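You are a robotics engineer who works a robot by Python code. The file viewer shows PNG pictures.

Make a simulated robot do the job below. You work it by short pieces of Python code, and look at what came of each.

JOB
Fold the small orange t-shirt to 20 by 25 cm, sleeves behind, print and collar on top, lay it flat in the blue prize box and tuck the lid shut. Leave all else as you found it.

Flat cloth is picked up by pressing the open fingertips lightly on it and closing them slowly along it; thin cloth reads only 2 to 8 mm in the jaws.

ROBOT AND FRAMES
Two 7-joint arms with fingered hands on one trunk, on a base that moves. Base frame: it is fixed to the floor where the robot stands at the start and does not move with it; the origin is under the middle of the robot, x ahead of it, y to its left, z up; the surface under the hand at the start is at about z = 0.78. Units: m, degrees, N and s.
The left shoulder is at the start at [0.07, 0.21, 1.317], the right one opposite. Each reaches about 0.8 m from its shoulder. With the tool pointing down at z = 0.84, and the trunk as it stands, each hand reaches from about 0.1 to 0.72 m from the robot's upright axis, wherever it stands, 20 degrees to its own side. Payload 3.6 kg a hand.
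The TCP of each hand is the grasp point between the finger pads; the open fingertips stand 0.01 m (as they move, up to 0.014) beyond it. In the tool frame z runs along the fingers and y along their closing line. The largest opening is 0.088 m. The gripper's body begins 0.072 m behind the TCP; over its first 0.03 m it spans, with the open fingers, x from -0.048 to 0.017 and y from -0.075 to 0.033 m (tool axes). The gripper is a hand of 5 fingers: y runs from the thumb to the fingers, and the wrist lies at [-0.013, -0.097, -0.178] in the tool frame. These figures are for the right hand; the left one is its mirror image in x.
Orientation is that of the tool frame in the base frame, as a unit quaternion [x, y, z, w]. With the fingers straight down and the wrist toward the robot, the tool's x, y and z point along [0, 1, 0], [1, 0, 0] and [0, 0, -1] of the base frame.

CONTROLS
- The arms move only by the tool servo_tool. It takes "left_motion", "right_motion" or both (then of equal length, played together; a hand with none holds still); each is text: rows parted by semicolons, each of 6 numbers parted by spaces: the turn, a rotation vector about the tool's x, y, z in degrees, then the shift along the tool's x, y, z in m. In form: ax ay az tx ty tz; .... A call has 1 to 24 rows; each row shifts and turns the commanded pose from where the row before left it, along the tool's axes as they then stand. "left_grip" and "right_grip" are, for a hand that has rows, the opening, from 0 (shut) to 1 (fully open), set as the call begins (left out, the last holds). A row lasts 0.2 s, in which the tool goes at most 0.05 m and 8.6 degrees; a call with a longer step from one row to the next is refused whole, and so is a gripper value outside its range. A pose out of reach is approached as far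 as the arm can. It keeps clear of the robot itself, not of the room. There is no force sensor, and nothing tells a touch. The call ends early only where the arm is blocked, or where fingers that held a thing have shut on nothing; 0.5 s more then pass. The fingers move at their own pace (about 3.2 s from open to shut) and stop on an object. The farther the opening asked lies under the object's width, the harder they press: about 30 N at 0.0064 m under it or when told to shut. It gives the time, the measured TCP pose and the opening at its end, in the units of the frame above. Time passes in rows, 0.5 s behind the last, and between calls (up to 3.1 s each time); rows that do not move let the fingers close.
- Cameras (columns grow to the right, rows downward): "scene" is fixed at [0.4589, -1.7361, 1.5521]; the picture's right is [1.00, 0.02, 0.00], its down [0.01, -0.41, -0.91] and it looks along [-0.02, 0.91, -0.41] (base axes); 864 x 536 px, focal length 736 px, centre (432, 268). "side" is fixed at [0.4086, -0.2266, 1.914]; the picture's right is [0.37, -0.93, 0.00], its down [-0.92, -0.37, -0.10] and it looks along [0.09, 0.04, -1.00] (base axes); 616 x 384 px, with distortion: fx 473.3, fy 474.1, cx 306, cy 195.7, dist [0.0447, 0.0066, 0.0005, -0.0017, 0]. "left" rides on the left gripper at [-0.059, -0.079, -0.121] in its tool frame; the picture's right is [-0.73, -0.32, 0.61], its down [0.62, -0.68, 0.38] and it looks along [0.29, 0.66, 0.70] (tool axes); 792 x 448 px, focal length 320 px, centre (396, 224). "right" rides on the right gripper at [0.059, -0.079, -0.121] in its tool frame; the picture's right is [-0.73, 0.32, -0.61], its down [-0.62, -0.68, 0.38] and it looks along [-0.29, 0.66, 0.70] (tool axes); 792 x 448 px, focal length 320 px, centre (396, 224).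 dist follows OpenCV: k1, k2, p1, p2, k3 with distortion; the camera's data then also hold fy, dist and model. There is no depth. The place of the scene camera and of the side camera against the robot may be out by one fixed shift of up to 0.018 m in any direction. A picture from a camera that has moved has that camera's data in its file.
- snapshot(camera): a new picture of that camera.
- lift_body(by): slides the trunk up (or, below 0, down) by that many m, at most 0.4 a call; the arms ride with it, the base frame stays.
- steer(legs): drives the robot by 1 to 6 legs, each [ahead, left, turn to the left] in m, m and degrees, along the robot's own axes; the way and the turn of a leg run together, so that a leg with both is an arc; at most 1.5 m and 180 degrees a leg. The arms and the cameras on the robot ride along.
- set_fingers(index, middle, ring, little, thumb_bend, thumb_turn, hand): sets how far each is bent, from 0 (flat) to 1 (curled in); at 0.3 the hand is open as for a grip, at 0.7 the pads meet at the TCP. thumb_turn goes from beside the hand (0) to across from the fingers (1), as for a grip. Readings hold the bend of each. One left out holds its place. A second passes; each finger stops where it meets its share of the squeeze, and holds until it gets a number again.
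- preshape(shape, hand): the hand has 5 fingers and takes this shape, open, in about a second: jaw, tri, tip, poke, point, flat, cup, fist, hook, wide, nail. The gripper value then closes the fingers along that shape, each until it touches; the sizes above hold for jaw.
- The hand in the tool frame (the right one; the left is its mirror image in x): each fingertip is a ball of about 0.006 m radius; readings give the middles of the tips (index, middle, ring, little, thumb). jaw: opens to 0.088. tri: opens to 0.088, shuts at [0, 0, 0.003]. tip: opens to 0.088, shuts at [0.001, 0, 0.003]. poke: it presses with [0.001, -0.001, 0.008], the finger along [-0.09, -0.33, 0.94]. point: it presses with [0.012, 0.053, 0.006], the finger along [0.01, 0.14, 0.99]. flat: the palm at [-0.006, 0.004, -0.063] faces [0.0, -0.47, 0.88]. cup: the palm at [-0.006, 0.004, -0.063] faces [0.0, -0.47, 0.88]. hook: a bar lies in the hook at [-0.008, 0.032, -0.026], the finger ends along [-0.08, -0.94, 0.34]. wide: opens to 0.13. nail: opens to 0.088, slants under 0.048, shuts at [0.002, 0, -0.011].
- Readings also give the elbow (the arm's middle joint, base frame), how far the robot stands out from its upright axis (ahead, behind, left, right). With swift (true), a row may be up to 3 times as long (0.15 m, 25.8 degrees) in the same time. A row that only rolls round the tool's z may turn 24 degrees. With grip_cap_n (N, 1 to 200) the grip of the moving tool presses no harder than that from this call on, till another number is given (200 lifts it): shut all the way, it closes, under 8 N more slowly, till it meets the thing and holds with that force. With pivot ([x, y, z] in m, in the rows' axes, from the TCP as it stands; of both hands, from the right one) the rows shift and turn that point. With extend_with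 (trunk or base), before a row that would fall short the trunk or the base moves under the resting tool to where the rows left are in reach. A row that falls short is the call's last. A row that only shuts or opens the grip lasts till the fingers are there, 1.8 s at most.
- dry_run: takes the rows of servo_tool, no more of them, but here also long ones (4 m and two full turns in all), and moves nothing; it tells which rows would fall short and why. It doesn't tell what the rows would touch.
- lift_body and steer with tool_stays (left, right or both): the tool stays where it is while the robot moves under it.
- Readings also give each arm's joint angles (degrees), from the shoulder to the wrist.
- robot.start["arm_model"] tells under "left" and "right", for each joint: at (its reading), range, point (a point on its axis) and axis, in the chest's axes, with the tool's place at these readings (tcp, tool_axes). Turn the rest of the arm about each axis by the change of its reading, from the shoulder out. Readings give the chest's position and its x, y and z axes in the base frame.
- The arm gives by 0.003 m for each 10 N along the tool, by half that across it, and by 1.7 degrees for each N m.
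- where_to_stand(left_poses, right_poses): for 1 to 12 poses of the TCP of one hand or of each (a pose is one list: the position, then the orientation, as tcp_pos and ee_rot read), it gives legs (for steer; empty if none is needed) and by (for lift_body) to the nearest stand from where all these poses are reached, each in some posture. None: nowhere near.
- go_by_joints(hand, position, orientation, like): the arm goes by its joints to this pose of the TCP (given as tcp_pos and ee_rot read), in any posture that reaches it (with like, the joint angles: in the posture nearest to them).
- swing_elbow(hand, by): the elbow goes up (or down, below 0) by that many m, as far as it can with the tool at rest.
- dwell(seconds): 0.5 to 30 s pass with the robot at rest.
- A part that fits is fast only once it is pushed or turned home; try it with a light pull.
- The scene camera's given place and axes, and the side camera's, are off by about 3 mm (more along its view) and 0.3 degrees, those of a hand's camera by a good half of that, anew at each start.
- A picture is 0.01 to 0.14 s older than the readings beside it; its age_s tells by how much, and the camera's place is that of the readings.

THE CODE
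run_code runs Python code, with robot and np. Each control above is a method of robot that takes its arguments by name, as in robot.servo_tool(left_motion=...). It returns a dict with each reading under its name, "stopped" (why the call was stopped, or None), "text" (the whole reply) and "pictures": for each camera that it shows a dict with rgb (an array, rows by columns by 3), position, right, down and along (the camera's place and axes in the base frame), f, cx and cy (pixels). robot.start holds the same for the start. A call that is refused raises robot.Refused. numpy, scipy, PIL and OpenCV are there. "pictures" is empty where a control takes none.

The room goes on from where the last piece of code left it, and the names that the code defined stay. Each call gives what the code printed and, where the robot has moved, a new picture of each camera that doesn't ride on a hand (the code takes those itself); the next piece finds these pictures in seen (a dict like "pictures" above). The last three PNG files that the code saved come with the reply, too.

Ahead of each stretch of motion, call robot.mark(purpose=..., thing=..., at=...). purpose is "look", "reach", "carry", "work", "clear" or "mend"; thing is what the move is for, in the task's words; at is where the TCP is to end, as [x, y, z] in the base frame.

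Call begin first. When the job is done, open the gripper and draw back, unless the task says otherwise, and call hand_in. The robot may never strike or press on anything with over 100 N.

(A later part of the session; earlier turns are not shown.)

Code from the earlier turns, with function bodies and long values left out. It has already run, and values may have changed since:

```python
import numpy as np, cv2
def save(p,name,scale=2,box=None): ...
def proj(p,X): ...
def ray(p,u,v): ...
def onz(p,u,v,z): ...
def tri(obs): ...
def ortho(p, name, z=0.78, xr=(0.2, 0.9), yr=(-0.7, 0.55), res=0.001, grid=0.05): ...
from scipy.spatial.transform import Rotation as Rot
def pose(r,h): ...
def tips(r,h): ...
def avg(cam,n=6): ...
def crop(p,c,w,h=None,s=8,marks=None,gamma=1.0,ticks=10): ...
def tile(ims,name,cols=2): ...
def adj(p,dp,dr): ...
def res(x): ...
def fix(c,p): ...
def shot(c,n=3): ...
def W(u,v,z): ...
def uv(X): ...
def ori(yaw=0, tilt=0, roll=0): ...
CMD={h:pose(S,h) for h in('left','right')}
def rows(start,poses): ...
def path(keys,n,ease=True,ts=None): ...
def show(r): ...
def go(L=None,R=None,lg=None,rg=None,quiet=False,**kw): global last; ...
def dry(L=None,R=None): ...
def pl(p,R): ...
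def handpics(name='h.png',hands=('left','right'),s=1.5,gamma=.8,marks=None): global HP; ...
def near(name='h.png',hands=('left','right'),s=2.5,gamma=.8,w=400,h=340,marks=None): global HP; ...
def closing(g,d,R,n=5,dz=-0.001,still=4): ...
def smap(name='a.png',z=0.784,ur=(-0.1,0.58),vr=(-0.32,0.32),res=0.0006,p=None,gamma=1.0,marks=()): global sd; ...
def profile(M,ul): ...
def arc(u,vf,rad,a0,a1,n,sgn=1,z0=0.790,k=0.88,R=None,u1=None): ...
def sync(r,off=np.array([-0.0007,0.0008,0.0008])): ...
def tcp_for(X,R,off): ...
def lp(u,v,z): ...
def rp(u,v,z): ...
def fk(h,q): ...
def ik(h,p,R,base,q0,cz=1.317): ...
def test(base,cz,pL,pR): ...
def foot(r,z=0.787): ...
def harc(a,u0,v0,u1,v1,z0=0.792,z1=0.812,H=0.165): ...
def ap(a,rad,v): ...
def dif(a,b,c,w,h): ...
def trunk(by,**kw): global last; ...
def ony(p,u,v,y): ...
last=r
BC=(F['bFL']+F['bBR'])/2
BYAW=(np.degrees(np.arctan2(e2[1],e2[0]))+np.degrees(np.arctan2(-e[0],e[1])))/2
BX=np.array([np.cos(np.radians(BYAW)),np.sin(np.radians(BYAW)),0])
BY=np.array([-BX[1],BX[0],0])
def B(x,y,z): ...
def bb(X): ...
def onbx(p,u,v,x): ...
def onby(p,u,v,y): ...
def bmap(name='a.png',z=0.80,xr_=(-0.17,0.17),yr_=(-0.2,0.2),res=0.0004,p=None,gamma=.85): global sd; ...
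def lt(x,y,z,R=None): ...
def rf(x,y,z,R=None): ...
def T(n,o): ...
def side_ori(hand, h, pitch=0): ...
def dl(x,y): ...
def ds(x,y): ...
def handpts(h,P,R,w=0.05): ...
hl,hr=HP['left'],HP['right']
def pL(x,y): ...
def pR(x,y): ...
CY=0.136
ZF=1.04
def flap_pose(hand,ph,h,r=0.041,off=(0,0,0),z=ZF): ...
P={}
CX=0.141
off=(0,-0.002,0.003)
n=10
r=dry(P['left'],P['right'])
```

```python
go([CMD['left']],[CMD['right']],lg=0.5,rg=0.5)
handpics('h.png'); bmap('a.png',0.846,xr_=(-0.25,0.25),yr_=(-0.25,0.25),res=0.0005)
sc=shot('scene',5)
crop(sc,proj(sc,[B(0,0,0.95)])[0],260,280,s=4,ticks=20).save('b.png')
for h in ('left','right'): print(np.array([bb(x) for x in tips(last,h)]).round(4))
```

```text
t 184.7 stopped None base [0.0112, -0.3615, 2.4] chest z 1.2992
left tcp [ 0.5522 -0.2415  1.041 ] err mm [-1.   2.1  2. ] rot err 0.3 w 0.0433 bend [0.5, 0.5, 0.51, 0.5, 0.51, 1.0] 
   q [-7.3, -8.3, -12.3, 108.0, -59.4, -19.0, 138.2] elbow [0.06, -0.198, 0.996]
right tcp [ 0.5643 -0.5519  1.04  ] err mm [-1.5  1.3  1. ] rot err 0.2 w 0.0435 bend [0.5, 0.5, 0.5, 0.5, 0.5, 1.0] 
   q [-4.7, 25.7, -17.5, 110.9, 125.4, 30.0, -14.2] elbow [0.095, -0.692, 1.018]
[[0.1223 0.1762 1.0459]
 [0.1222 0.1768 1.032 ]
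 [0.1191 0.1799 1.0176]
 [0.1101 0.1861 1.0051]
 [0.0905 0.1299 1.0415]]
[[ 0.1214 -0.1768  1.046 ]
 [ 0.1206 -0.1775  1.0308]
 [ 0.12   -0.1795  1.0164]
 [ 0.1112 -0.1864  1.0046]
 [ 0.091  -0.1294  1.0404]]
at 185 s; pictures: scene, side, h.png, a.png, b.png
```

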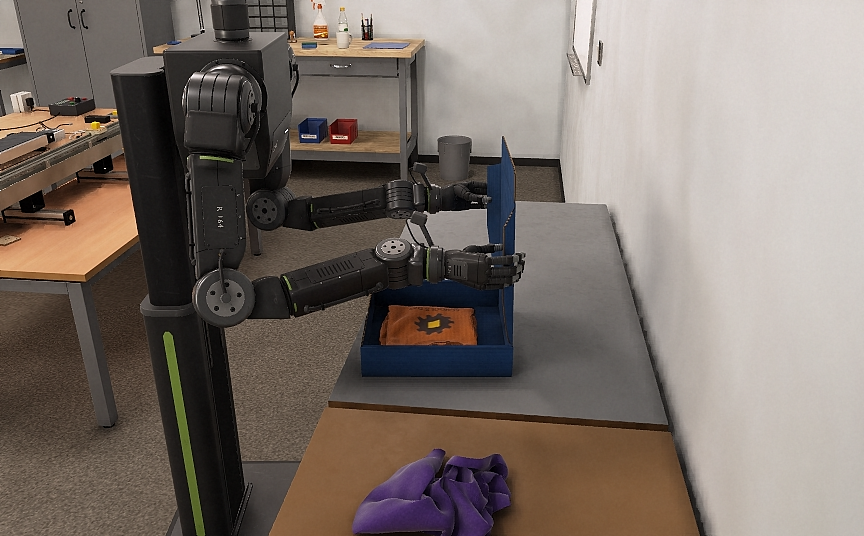

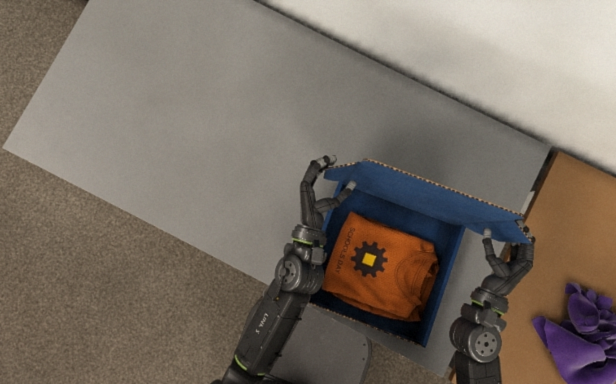

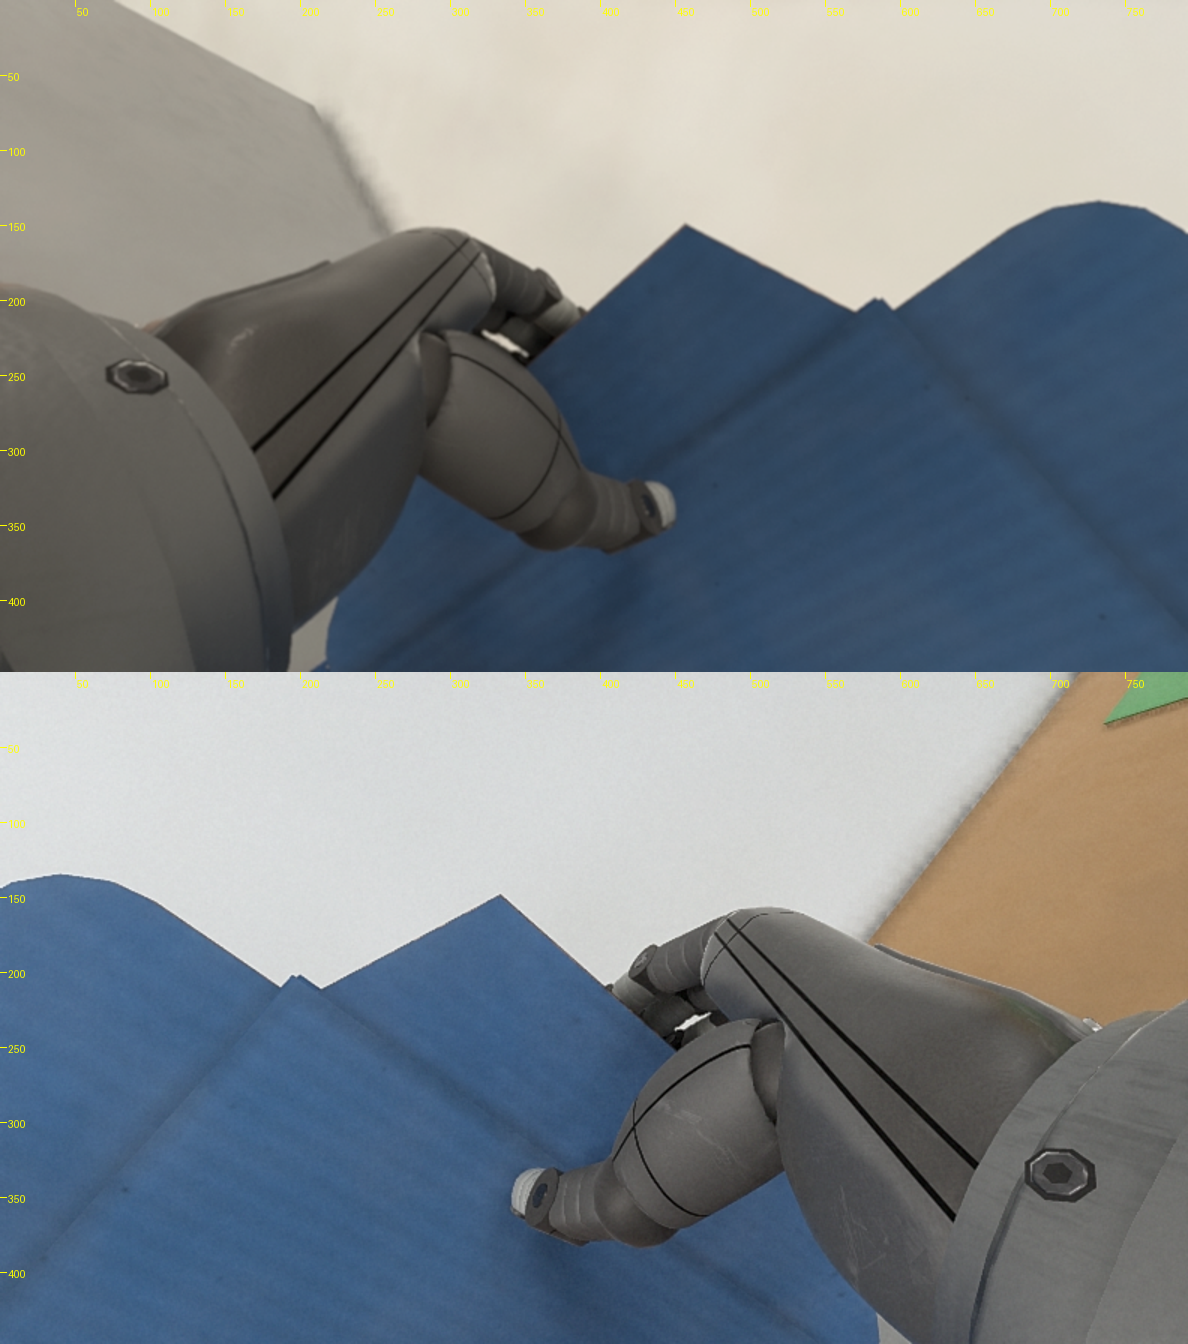

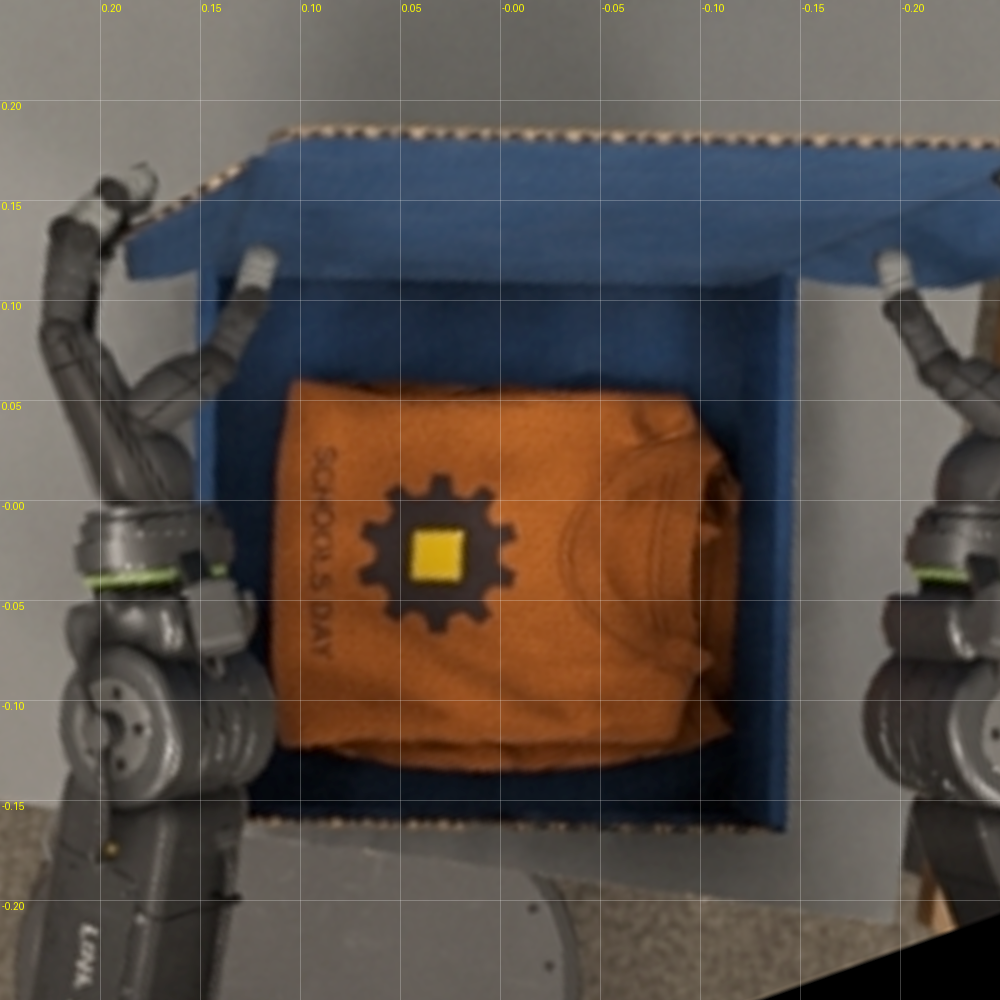

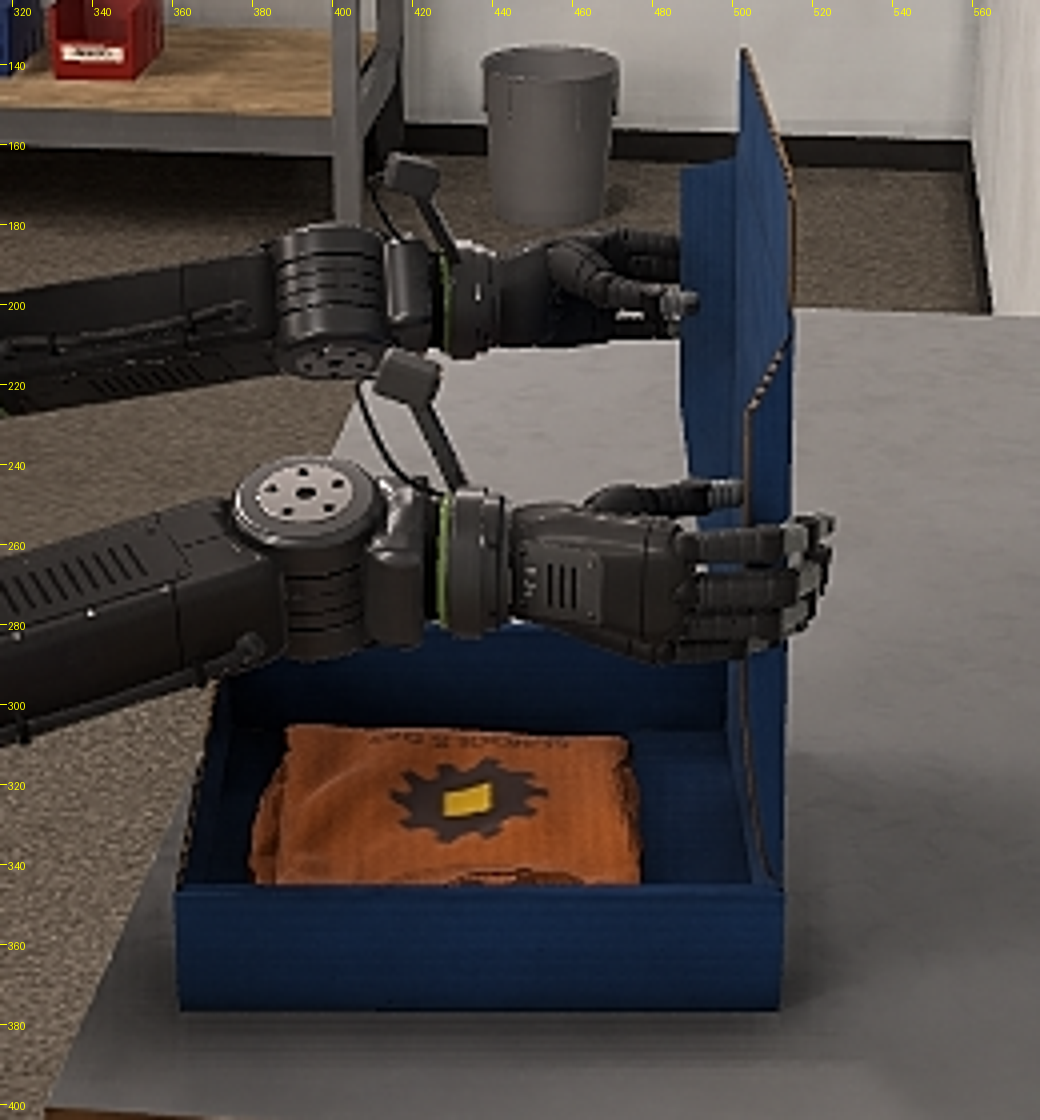

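```python
hl,hr=HP['left'],HP['right']
sd=shot('side',5)
def pS(x,y): return (sc,int(round(c0[0]-130))+x/4,int(round(c0[1]-140))+y/4)
c0=proj(sc,[B(0,0,0.95)])[0]
T('L flap corner',[pL(686,225),pS(682,170)])
T('L top crease',[pL(878,299),pS(738,152)])
T('R flap corner',[pR(501,895),pS(747,410)])
T('R top crease',[pR(296,975),pS(791,330)])
for n_,(x,y,z) in dict(fr_bot=(181,1009,0.78),br_bot=(780,1010,0.78),fr_top=(176,891,0.846),br_top=(784,891,0.846)).items():
    print(n_,bb(onz(*pS(x,y),z)).round(4))
tile([crop(sd,(420,335),50,50,s=14,gamma=.7),crop(sd,(462,225),50,50,s=14,gamma=.7),crop(sd,(340,185),60,60,s=11.6,gamma=.7),crop(sd,(515,225),60,60,s=11.6,gamma=.7)],'d.png')
```

```text
L flap corner [0.091 0.184 1.097] [[-1.5, 2.3], [0.0, -0.5]]
L top crease [0.115 0.138 1.122] [[-4.1, 5.0], [-0.1, -1.3]]
R flap corner [ 0.087 -0.186  1.1  ] [[-2.9, -1.1], [-0.0, 0.6]]
R top crease [ 0.109 -0.139  1.123] [[8.1, 2.3], [-0.3, -1.7]]
fr_bot [-0.1661 -0.1375  0.78  ]
br_bot [ 0.1187 -0.1446  0.78  ]
fr_top [-0.1655 -0.1398  0.846 ]
br_top [ 0.1176 -0.1461  0.846 ]
at 185 s; pictures: d.png
```

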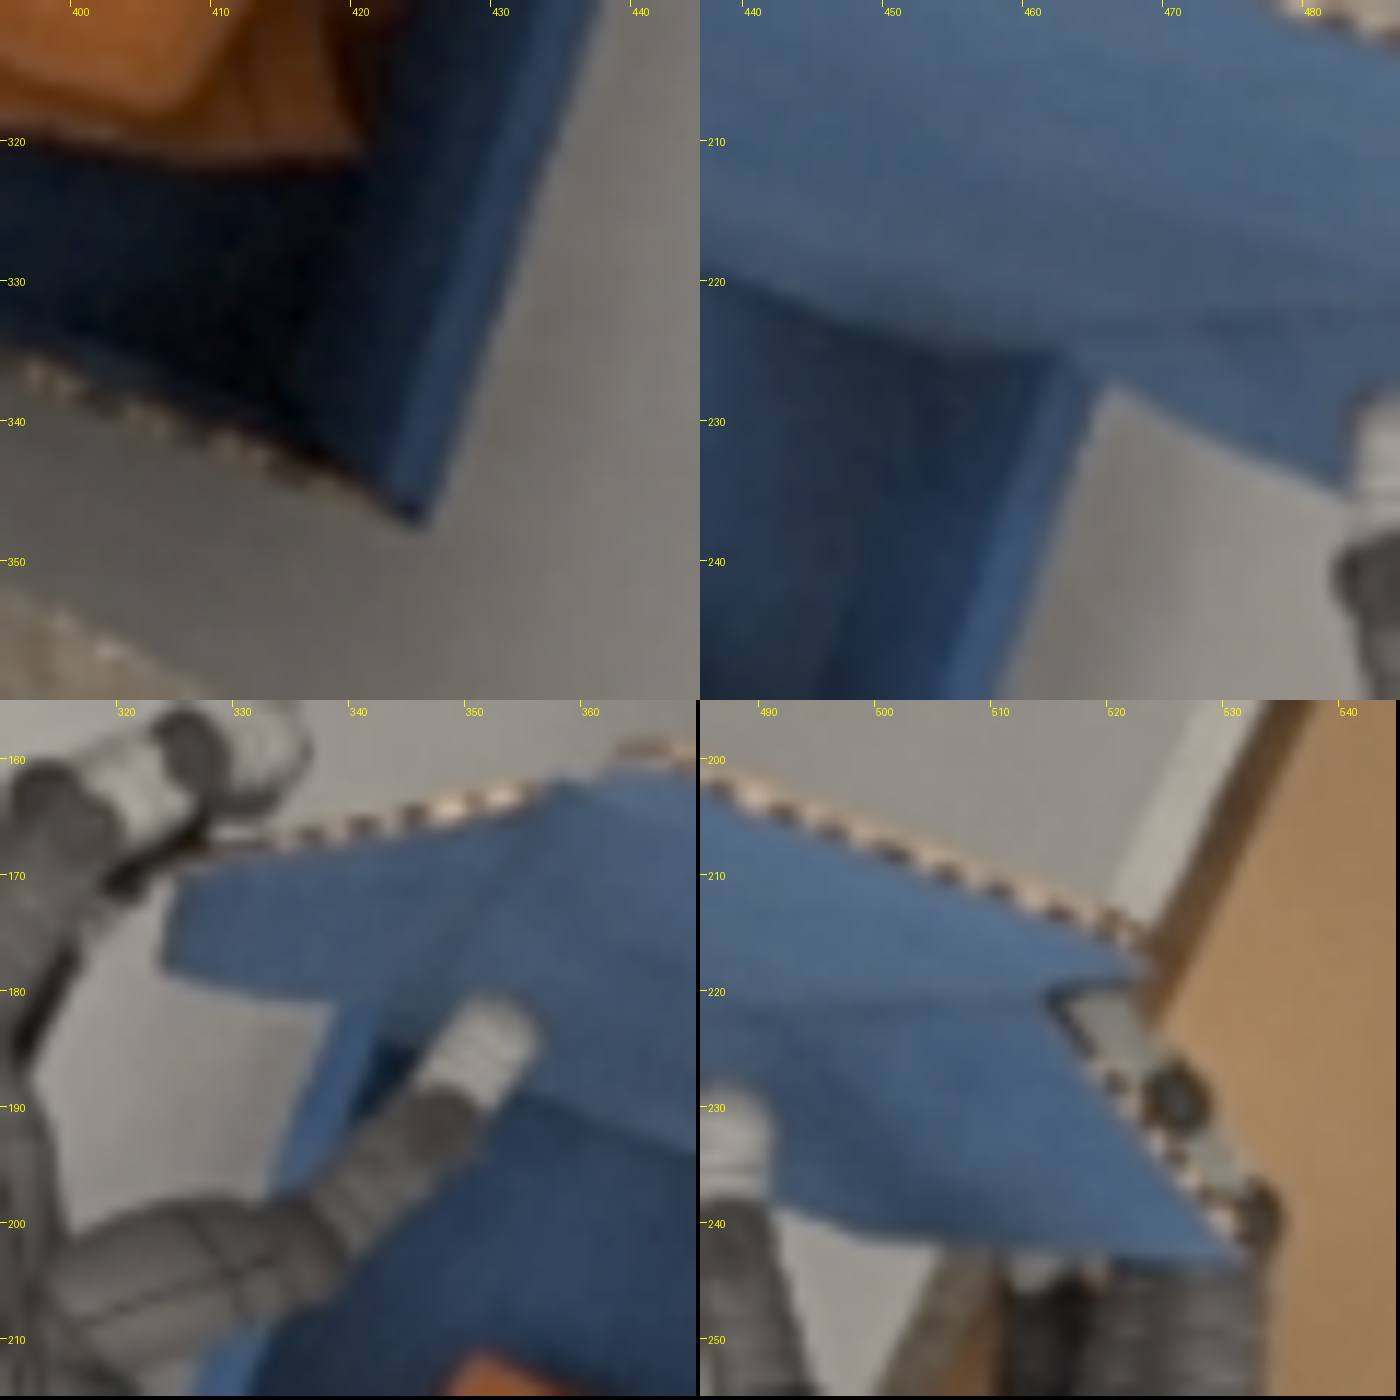

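```python
BC0,BYAW0,BX0,BY0=BC.copy(),BYAW,BX.copy(),BY.copy()
def setbox(c,yaw):
    global BC,BYAW,BX,BY
    BC=np.array([c[0],c[1],0.]);BYAW=yaw;a=np.radians(yaw);BX=np.array([np.cos(a),np.sin(a),0]);BY=np.array([-np.sin(a),np.cos(a),0])
setbox(BC0-0.0225*BX0+0.003*BY0,BYAW0-1.1)
T('L flap corner',[pL(686,225),pS(682,170),(sd,325.5,170.3)])
T('L top crease',[pL(878,299),(sd,358.4,161.9)])
T('R flap corner',[pR(501,895),pS(747,410),(sd,531.5,243.4)])
T('R top crease',[pR(296,975),(sd,514.9,220)])
print(bb(onz(sd,395+428/14,300+533/14+10,0.846)))
print('BC',BC,BYAW)
bmap('a.png',0.846,xr_=(-0.2,0.2),yr_=(-0.2,0.2),res=0.0004)
for h,qa,qb in (('left',[-7.3,-7.9,-12.1,108.2,-59.2,-19.2,138.0],[-7.3,-8.3,-12.3,108.0,-59.4,-19.0,138.2]),('right',[-4.9,26.0,-17.2,111.1,125.3,30.1,-14.2],[-4.7,25.7,-17.5,110.9,125.4,30.0,-14.2])):
    try:
        a=fk(h,np.array(qa));b=fk(h,np.array(qb)); print(a,b)
    except Exception as e: print(e)
```

```text
L flap corner [0.109 0.184 1.097] [[-2.8, 1.4], [-0.6, -0.5], [0.7, -0.7]]
L top crease [0.136 0.138 1.124] [[0.4, 0.4], [-0.1, -0.1]]
R flap corner [ 0.112 -0.185  1.099] [[-4.5, 4.5], [-0.5, 0.7], [1.5, 0.2]]
R top crease [ 0.134 -0.137  1.125] [[-1.7, 4.9], [1.4, 0.3]]
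[-0.14092052 -0.14892915  0.846     ]
BC [ 0.43162151 -0.39873956  0.        ] 1.2347962098353489
(array([ 0.54636772,  0.101852  , -0.25653536]), array([[-2.21319945e-03,  5.23239399e-01,  8.52182864e-01],
       [ 2.23759466e-03,  8.52185409e-01, -5.23235150e-01],
       [-9.99995047e-01,  7.48816082e-04, -3.05685396e-03]]), [(array([6.780e-02, 1.435e-01, 1.000e-04]), array([ 0.00000000e+00, -9.99999595e-01,  8.99999636e-04])), (array([6.78242564e-02, 2.11499995e-01, 9.49877763e-05]), array([ 9.92094074e-01, -1.63145759e-04, -1.25496303e-01])), (array([ 0.05637089,  0.19866933, -0.09031615]), array([0.12433607, 0.13833635, 0.98254954])), (array([ 0.05803766,  0.16293264, -0.30407789]), array([-0.19102358, -0.96838454,  0.16044116])), (array([ 0.15329095,  0.14287539, -0.31183982]), array([-0.96379108,  0.15410254, -0.21762158])), (array([ 0.34415138,  0.112349  , -0.26871654]), array([ 0.06189338, -0.66445112, -0.74476434])), (array([ 0.3989379 ,  0.11762862, -0.26882667]), array([-0.9954817 , -0.09493321,  0.00196854]))]) (array([ 0.54627559,  0.09805914, -0.25652524]), array([[-1.91464310e-03,  5.27457255e-01,  8.49579413e-01],
       [-4.34174734e-03,  8.49568578e-01, -5.27460312e-01],
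       [-9.99988742e-01, -4.69855740e-03,  6.63465520e-04]]), [(array([6.780e-02, 1.435e-01, 1.000e-04]), array([ 0.00000000e+00, -9.99999595e-01,  8.99999636e-04])), (array([6.78242564e-02, 2.11499995e-01, 9.49877763e-05]), array([ 9.92094074e-01, -1.63145759e-04, -1.25496303e-01])), (array([ 0.05638231,  0.19803342, -0.09022507]), array([0.12421296, 0.14524712, 0.98156733])), (array([ 0.05806136,  0.16072017, -0.30371716]), array([-0.19357364, -0.96668711,  0.16746722])), (array([ 0.15322886,  0.14031308, -0.31161831]), array([-0.9639322 ,  0.15566412, -0.21587819])), (array([ 0.34411727,  0.10947753, -0.26884024]), array([ 0.0585746 , -0.667066  , -0.74269238])), (array([ 0.39892933,  0.11448478, -0.26896743]), array([-0.9959406 , -0.08998412,  0.00227534]))])
(array([ 0.54565253, -0.21577068, -0.25606826]), array([[-0.00625183,  0.52643266,  0.85019384],
       [ 0.00470494, -0.85018556,  0.52646213],
       [ 0.99996939,  0.00729146,  0.00283838]]), [(array([ 0.0678, -0.1412,  0.0004]), array([ 0.00000000e+00, -9.99999595e-01,  8.99999636e-04])), (array([ 0.06781308, -0.2091    ,  0.00040142]), array([-9.96478035e-01,  1.09789866e-04,  8.38541157e-02])), (array([ 0.06087917, -0.24957304, -0.08198101]), array([-0.0753505 , -0.43910145, -0.89527215])), (array([ 0.07213499, -0.33609468, -0.28028457]), array([ 0.32981343, -0.85825847,  0.39321177])), (array([ 0.16427875, -0.30742836, -0.2950507 ]), array([0.90507741, 0.40591359, 0.12676375])), (array([ 0.34353836, -0.22708274, -0.26993213]), array([ 0.02844789,  0.23970773, -0.97042821])), (array([ 0.39833053, -0.2320787 , -0.26949799]), array([ 0.99580933, -0.09121265,  0.00663512]))]) (array([ 0.54620237, -0.21254226, -0.25711961]), array([[-0.00418049,  0.53053031,  0.84765566],
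       [-0.00130034, -0.84766523,  0.53052989],
       [ 0.99999042,  0.00111563,  0.00423353]]), [(array([ 0.0678, -0.1412,  0.0004]), array([ 0.00000000e+00, -9.99999595e-01,  8.99999636e-04])), (array([ 0.06781329, -0.2091    ,  0.00040146]), array([-9.96764670e-01,  1.06658886e-04,  8.03752488e-02])), (array([ 0.06115022, -0.24913963, -0.08221477]), array([-0.07240688, -0.43439148, -0.89780916])), (array([ 0.07301191, -0.33449911, -0.28098612]), array([ 0.33300679, -0.85903582,  0.38879807])), (array([ 0.16504547, -0.30549973, -0.2957891 ]), array([0.90412364, 0.40797501, 0.12695213])), (array([ 0.34411637, -0.22474589, -0.27063351]), array([ 0.02526241,  0.24563634, -0.96903282])), (array([ 0.39893272, -0.22948005, -0.27034244]), array([ 0.99624828, -0.08644711,  0.00403257]))])
at 185 s; pictures: a.png
```

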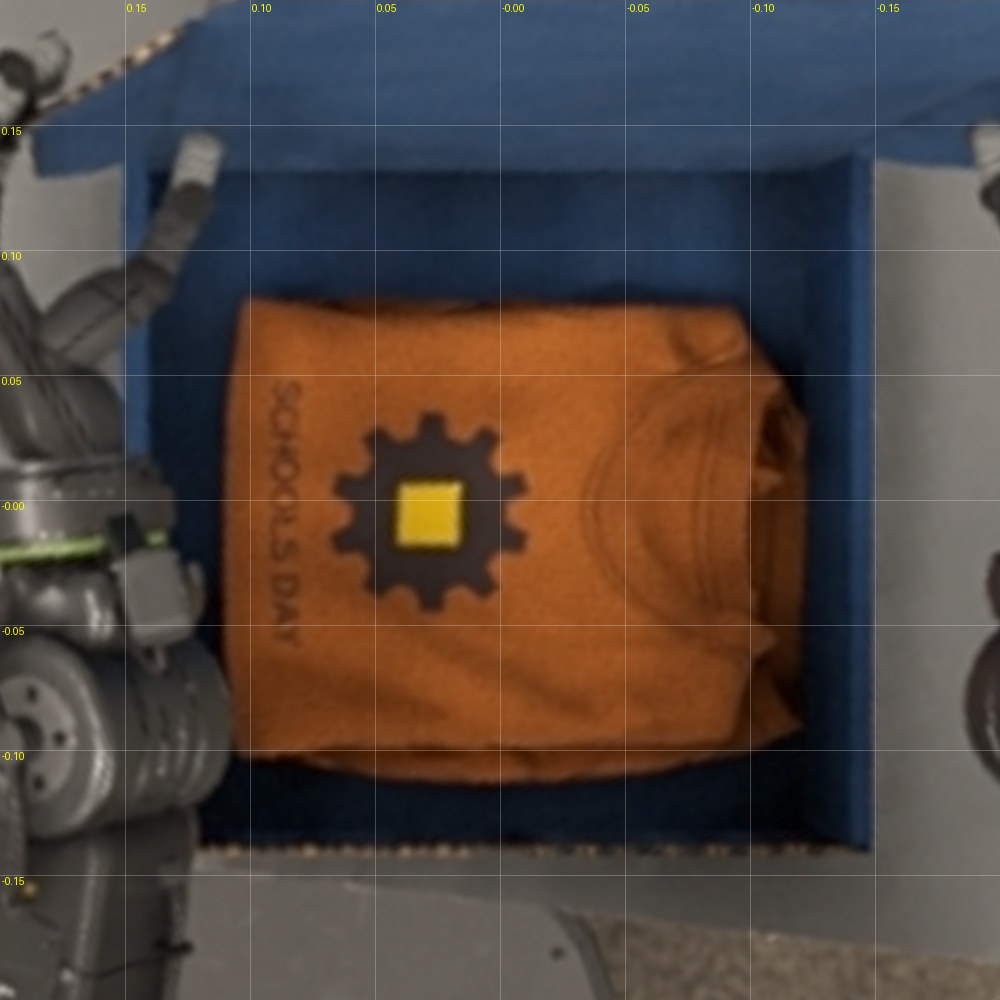

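```python
CX=0.1385
def flap_pose(hand,ph,h,r=0.042,off=(0,-0.002,0.003),z=ZF,roll=0,nrm=0,cx=None):
    s=1 if hand=='left' else -1; a=np.radians(ph); cx=CX if cx is None else cx
    X=B(cx-r*np.sin(a)+nrm*np.cos(a),s*(CY+r*np.cos(a)+nrm*np.sin(a)),z)-np.array([-0.001,0.0017,0.0013])
    R=side_ori(hand,h)*Rot.from_euler('z',s*roll,degrees=True); return (X-R.apply(np.array(off)),R)
for hand in ('left','right'):
    g=flap_pose(hand,26,31,roll=4.5)
    P[hand]=path([CMD[hand],g],5)
    print(bb(CMD[hand][0]).round(3),bb(g[0]).round(3), g[1].apply([(1 if hand=='left' else -1)*0.03,0,0])@g[1].apply([0,1,0]), (g[1].apply([(1 if hand=='left' else -1)*0.03,0,0])).round(4))
r=dry(P['left'],P['right'])
if 'every row' in r['text']:
    robot.mark(purpose='reach',thing='side flaps of the box lid (sprang back)',at=P['right'][-1][0].tolist())
    go(P['left'],P['right'],lg=0.25,rg=0.25,quiet=True)
    go([CMD['left']],[CMD['right']],lg=0,rg=0,grip_cap_n=8)
    near('h.png')
    for h in ('left','right'): print(np.array([bb(x) for x in tips(last,h)]).round(4))
```

```text
[0.125 0.153 1.039] [0.121 0.176 1.039] -1.4416801652058334e-19 [ 0.002   0.0013 -0.0299]
[ 0.131 -0.157  1.039] [ 0.121 -0.179  1.039] 3.7646144130266483e-19 [ 0.002  -0.0012 -0.0299]
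every row is in reach
left fingertips at the last pose, as now bent (base frame): [[0.574, -0.207, 1.048], [0.575, -0.207, 1.034], [0.573, -0.203, 1.02], [0.57, -0.192, 1.008], [0.525, -0.236, 1.038]]
right fingertips at the last pose, as now bent (base frame): [[0.581, -0.585, 1.048], [0.582, -0.585, 1.033], [0.583, -0.589, 1.019], [0.579, -0.599, 1.006], [0.532, -0.557, 1.038]]
t 188.4 stopped None base [0.0112, -0.3615, 2.4] chest z 1.299
left tcp [ 0.5483 -0.2181  1.041 ] err mm [-0.7  2.4  2.1] rot err 0.2 w 0.0 bend [0.7, 0.71, 0.71, 0.72, 0.67, 1.0] 
   q [1.7, 28.1, -22.2, 104.9, -30.5, -3.9, 143.3] elbow [0.099, -0.011, 1.024]
right tcp [ 0.5559 -0.5734  1.0398] err mm [-0.8  1.8  0.9] rot err 0.1 w 0.0002 bend [0.71, 0.71, 0.71, 0.71, 0.68, 1.0] 
   q [-5.8, 31.0, -3.8, 101.7, 122.5, -11.8, -5.2] elbow [0.094, -0.724, 1.034]
[[0.1223 0.1754 1.0462]
 [0.1246 0.1778 1.0317]
 [0.1232 0.179  1.018 ]
 [0.1173 0.1877 1.0057]
 [0.1127 0.1705 1.04  ]]
[[ 0.1238 -0.1765  1.0442]
 [ 0.1248 -0.1771  1.031 ]
 [ 0.1248 -0.1784  1.0166]
 [ 0.1195 -0.1882  1.0033]
 [ 0.1146 -0.172   1.0392]]
at 188 s; pictures: scene, side, h.png
```

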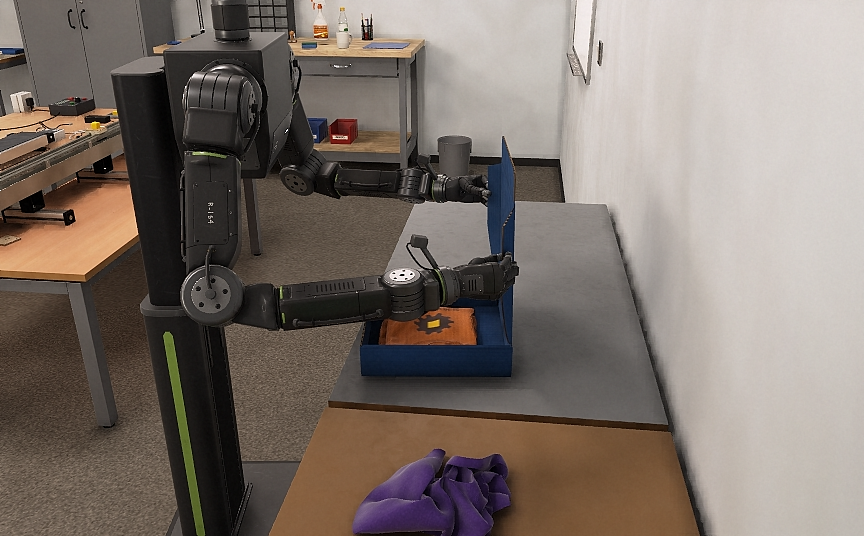

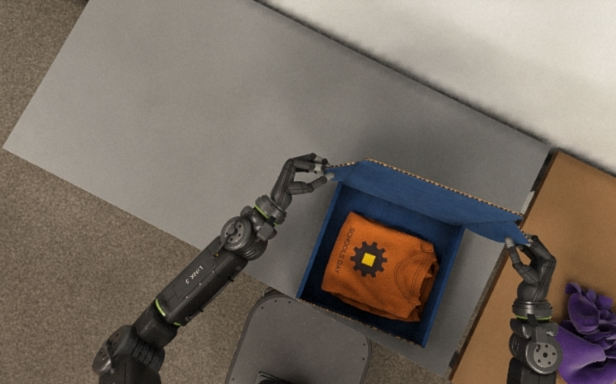

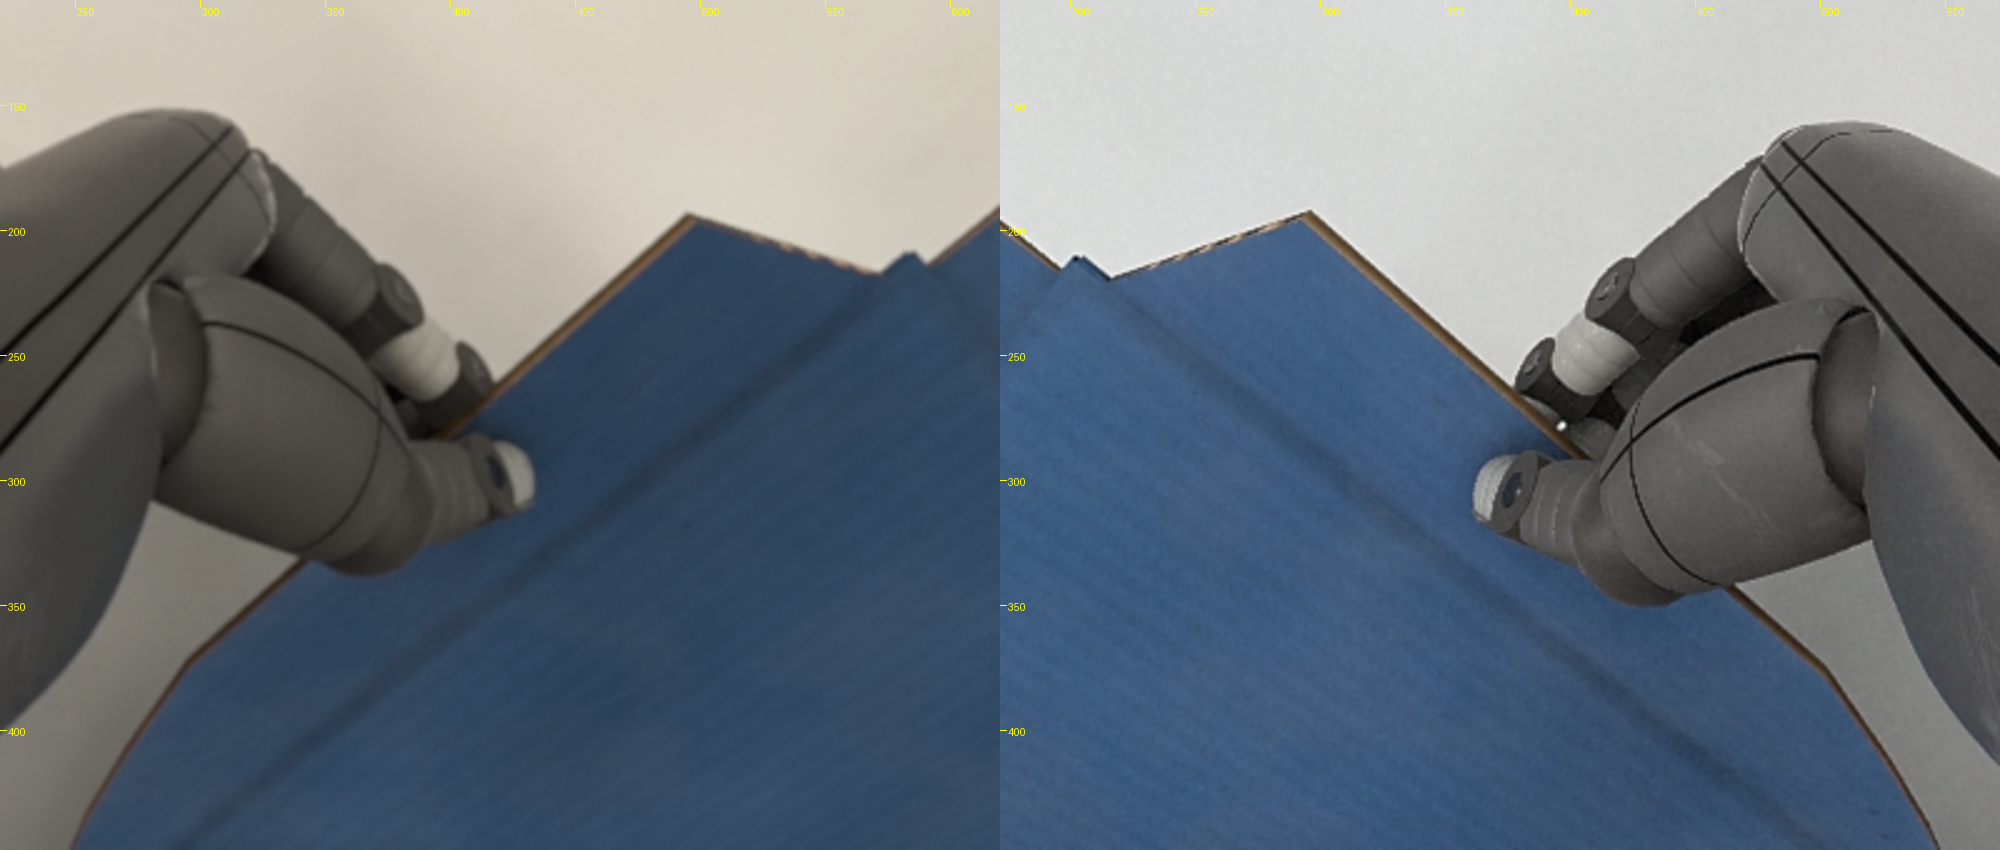

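```python
n=8
for hand in ('left','right'):
    P[hand]=[]
    for i in range(1,n+1):
        s_=i/n; s_=0.5*s_+0.25*(1-np.cos(np.pi*s_))
        P[hand].append(flap_pose(hand,26+54*s_,31+36*s_,roll=4.5,cx=CX+0.003*s_))
r=dry(P['left'],P['right'])
def lidpics(extra=True):
    global sd,sc
    sd=shot('side',4); sc=shot('scene',4)
    tile([crop(sd,(420,235),260,230,s=4,gamma=.8,ticks=20),crop(sc,(440,265),260,280,s=3.28,gamma=.8,ticks=20)],'a.png')
if 'every row' in r['text']:
    robot.mark(purpose='work',thing='side flaps of the box lid (fold them in)',at=P['right'][-1][0].tolist())
    go(P['left'],P['right'])
    near('h.png'); lidpics()
    for h in ('left','right'): print(np.array([bb(x) for x in tips(last,h)]).round(4))
```

```text
every row is in reach
left fingertips at the last pose, as now bent (base frame): [[0.53, -0.251, 1.045], [0.53, -0.247, 1.032], [0.529, -0.248, 1.017], [0.519, -0.244, 1.004], [0.525, -0.26, 1.039]]
right fingertips at the last pose, as now bent (base frame): [[0.537, -0.544, 1.045], [0.537, -0.545, 1.031], [0.535, -0.546, 1.017], [0.526, -0.552, 1.003], [0.532, -0.535, 1.039]]
t 191.0 stopped None base [0.0112, -0.3615, 2.4] chest z 1.2998
left tcp [ 0.5264 -0.2475  1.0407] err mm [-1.2  4.6  1.8] rot err 0.6 w 0.0 bend [0.68, 0.71, 0.71, 0.72, 0.68, 1.0] 
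   q [-5.4, 4.1, -28.9, 108.2, -80.5, -43.2, 162.1] elbow [0.065, -0.14, 0.992]
right tcp [ 0.5323 -0.5447  1.0398] err mm [-1.6 -0.1  0.9] rot err 0.4 w 0.0 bend [0.7, 0.7, 0.71, 0.72, 0.69, 1.0] 
   q [-11.3, 13.6, -15.1, 114.6, 109.7, 34.9, -17.0] elbow [0.056, -0.633, 1.0]
[[0.1018 0.1499 1.0477]
 [0.1014 0.1514 1.0314]
 [0.0997 0.1516 1.0178]
 [0.0897 0.1552 1.0054]
 [0.0968 0.1405 1.0412]]
[[ 0.103  -0.15    1.0462]
 [ 0.1028 -0.1506  1.0311]
 [ 0.0993 -0.1521  1.016 ]
 [ 0.0893 -0.155   1.0037]
 [ 0.0969 -0.1405  1.0394]]
at 191 s; pictures: scene, side, h.png
```

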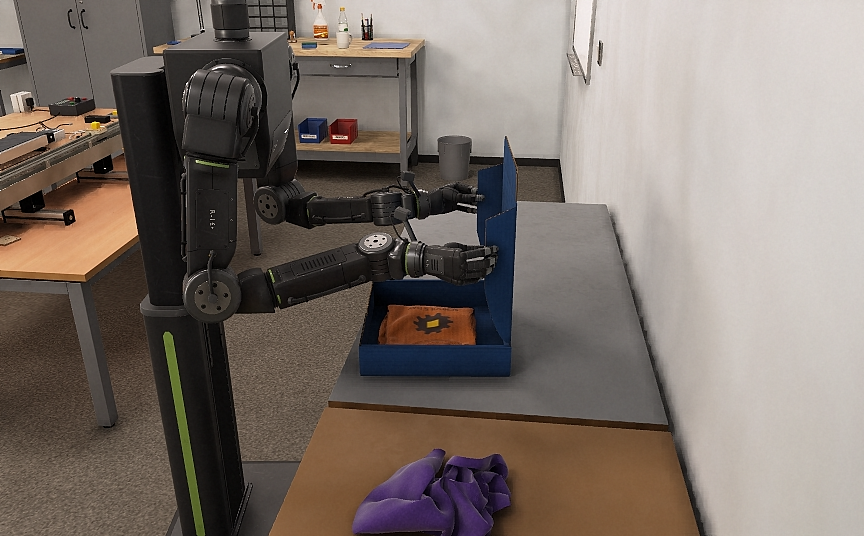

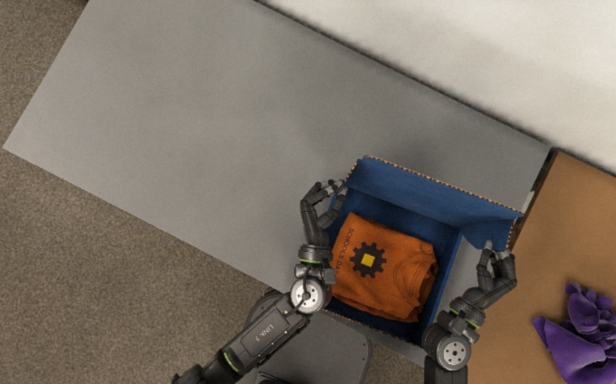

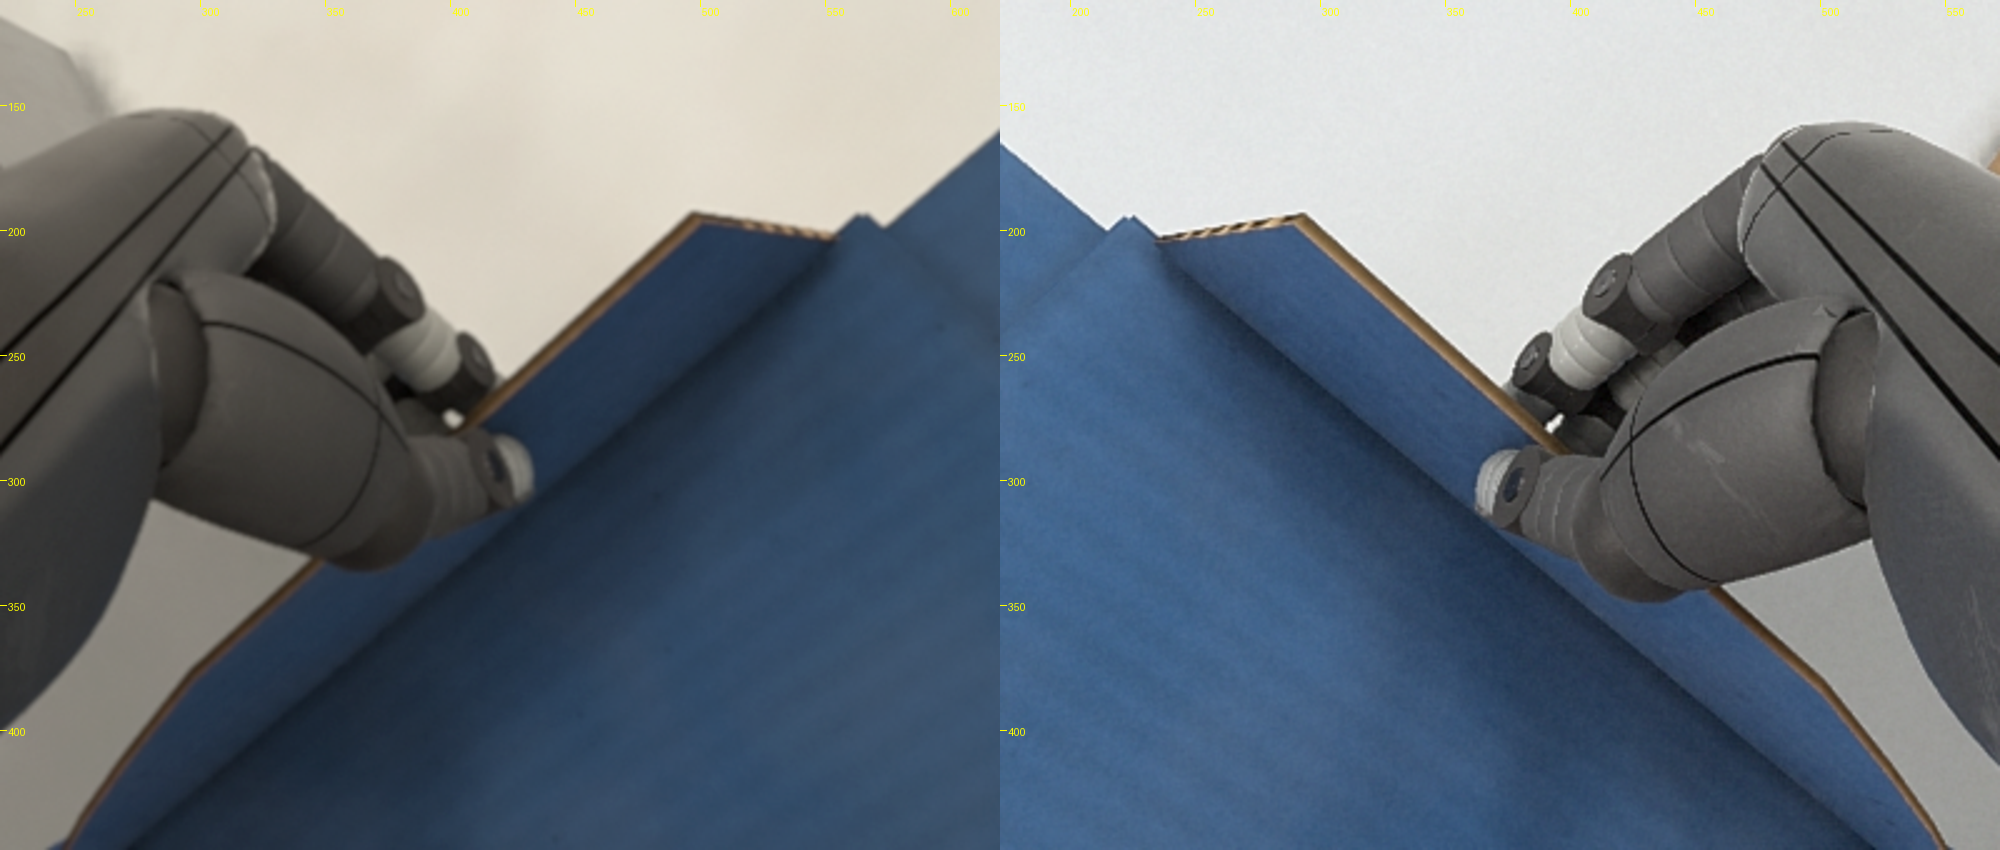

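```python
n=8
for hand in ('left','right'):
    P[hand]=[]
    for i in range(1,n+1):
        s_=i/n; o=min(1,i/4)
        P[hand].append(flap_pose(hand,80+35*s_,67-4*s_,r=0.042-0.003*s_,roll=4.5*(1-s_),off=(0,0.0055+0.0115*o,0.003),nrm=0.0075,cx=CX+0.001))
    print(bb(CMD[hand][0]).round(4),[bb(x[0]).round(3).tolist() for x in P[hand]])
r=dry(P['left'],P['right'])
def lidpics(extra=True):
    global sd,sc
    sd=shot('side',4); sc=shot('scene',4)
    tile([crop(sd,(420,235),245,230,s=4,gamma=.8,ticks=20),crop(sc,(440,265),280,280,s=3.5,gamma=.8,ticks=20)],'a.png')
if 'every row' in r['text']:
    go(P['left'],P['right'],lg=0.25,rg=0.25)
    near('h.png'); lidpics()
    for h in ('left','right'): print(np.array([bb(x) for x in tips(last,h)]).round(4))
```

```text
[0.0991 0.1446 1.0389] [[0.094, 0.139, 1.038], [0.092, 0.134, 1.038], [0.091, 0.128, 1.038], [0.089, 0.122, 1.038], [0.09, 0.119, 1.038], [0.09, 0.116, 1.038], [0.091, 0.114, 1.039], [0.092, 0.111, 1.039]]
[ 0.0991 -0.148   1.0389] [[0.094, -0.143, 1.038], [0.092, -0.137, 1.038], [0.091, -0.131, 1.038], [0.089, -0.126, 1.038], [0.09, -0.123, 1.038], [0.09, -0.12, 1.038], [0.091, -0.117, 1.039], [0.092, -0.114, 1.039]]
every row is in reach
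left fingertips at the last pose, as now bent (base frame): [[0.525, -0.283, 1.046], [0.523, -0.282, 1.031], [0.521, -0.283, 1.017], [0.511, -0.279, 1.004], [0.518, -0.292, 1.041]]
right fingertips at the last pose, as now bent (base frame): [[0.53, -0.512, 1.046], [0.53, -0.511, 1.031], [0.526, -0.512, 1.016], [0.516, -0.514, 1.004], [0.523, -0.503, 1.04]]
t 193.1 stopped None base [0.0112, -0.3615, 2.4] chest z 1.2998
left tcp [ 0.5187 -0.2823  1.0402] err mm [-2.1  3.7  1.5] rot err 0.5 w 0.0211 bend [0.58, 0.57, 0.62, 0.6, 0.6, 1.0] 
   q [-6.1, 1.7, -31.2, 109.0, -76.9, -41.9, 160.2] elbow [0.061, -0.154, 0.992]
right tcp [ 0.5239 -0.5112  1.0391] err mm [-1.7 -0.2  0.4] rot err 0.5 w 0.023 bend [0.61, 0.58, 0.6, 0.6, 0.59, 1.0] 
   q [-11.6, 12.4, -18.4, 116.5, 114.7, 35.4, -20.1] elbow [0.054, -0.625, 0.999]
[[0.1012 0.1288 1.0454]
 [0.102  0.1297 1.0316]
 [0.0963 0.1283 1.0162]
 [0.0898 0.1357 1.0044]
 [0.0844 0.0977 1.0401]]
[[ 0.0995 -0.1283  1.0439]
 [ 0.1014 -0.1292  1.0286]
 [ 0.0975 -0.1296  1.0157]
 [ 0.0895 -0.136   1.0023]
 [ 0.0842 -0.0981  1.0389]]
at 193 s; pictures: scene, side, h.png, a.png
```

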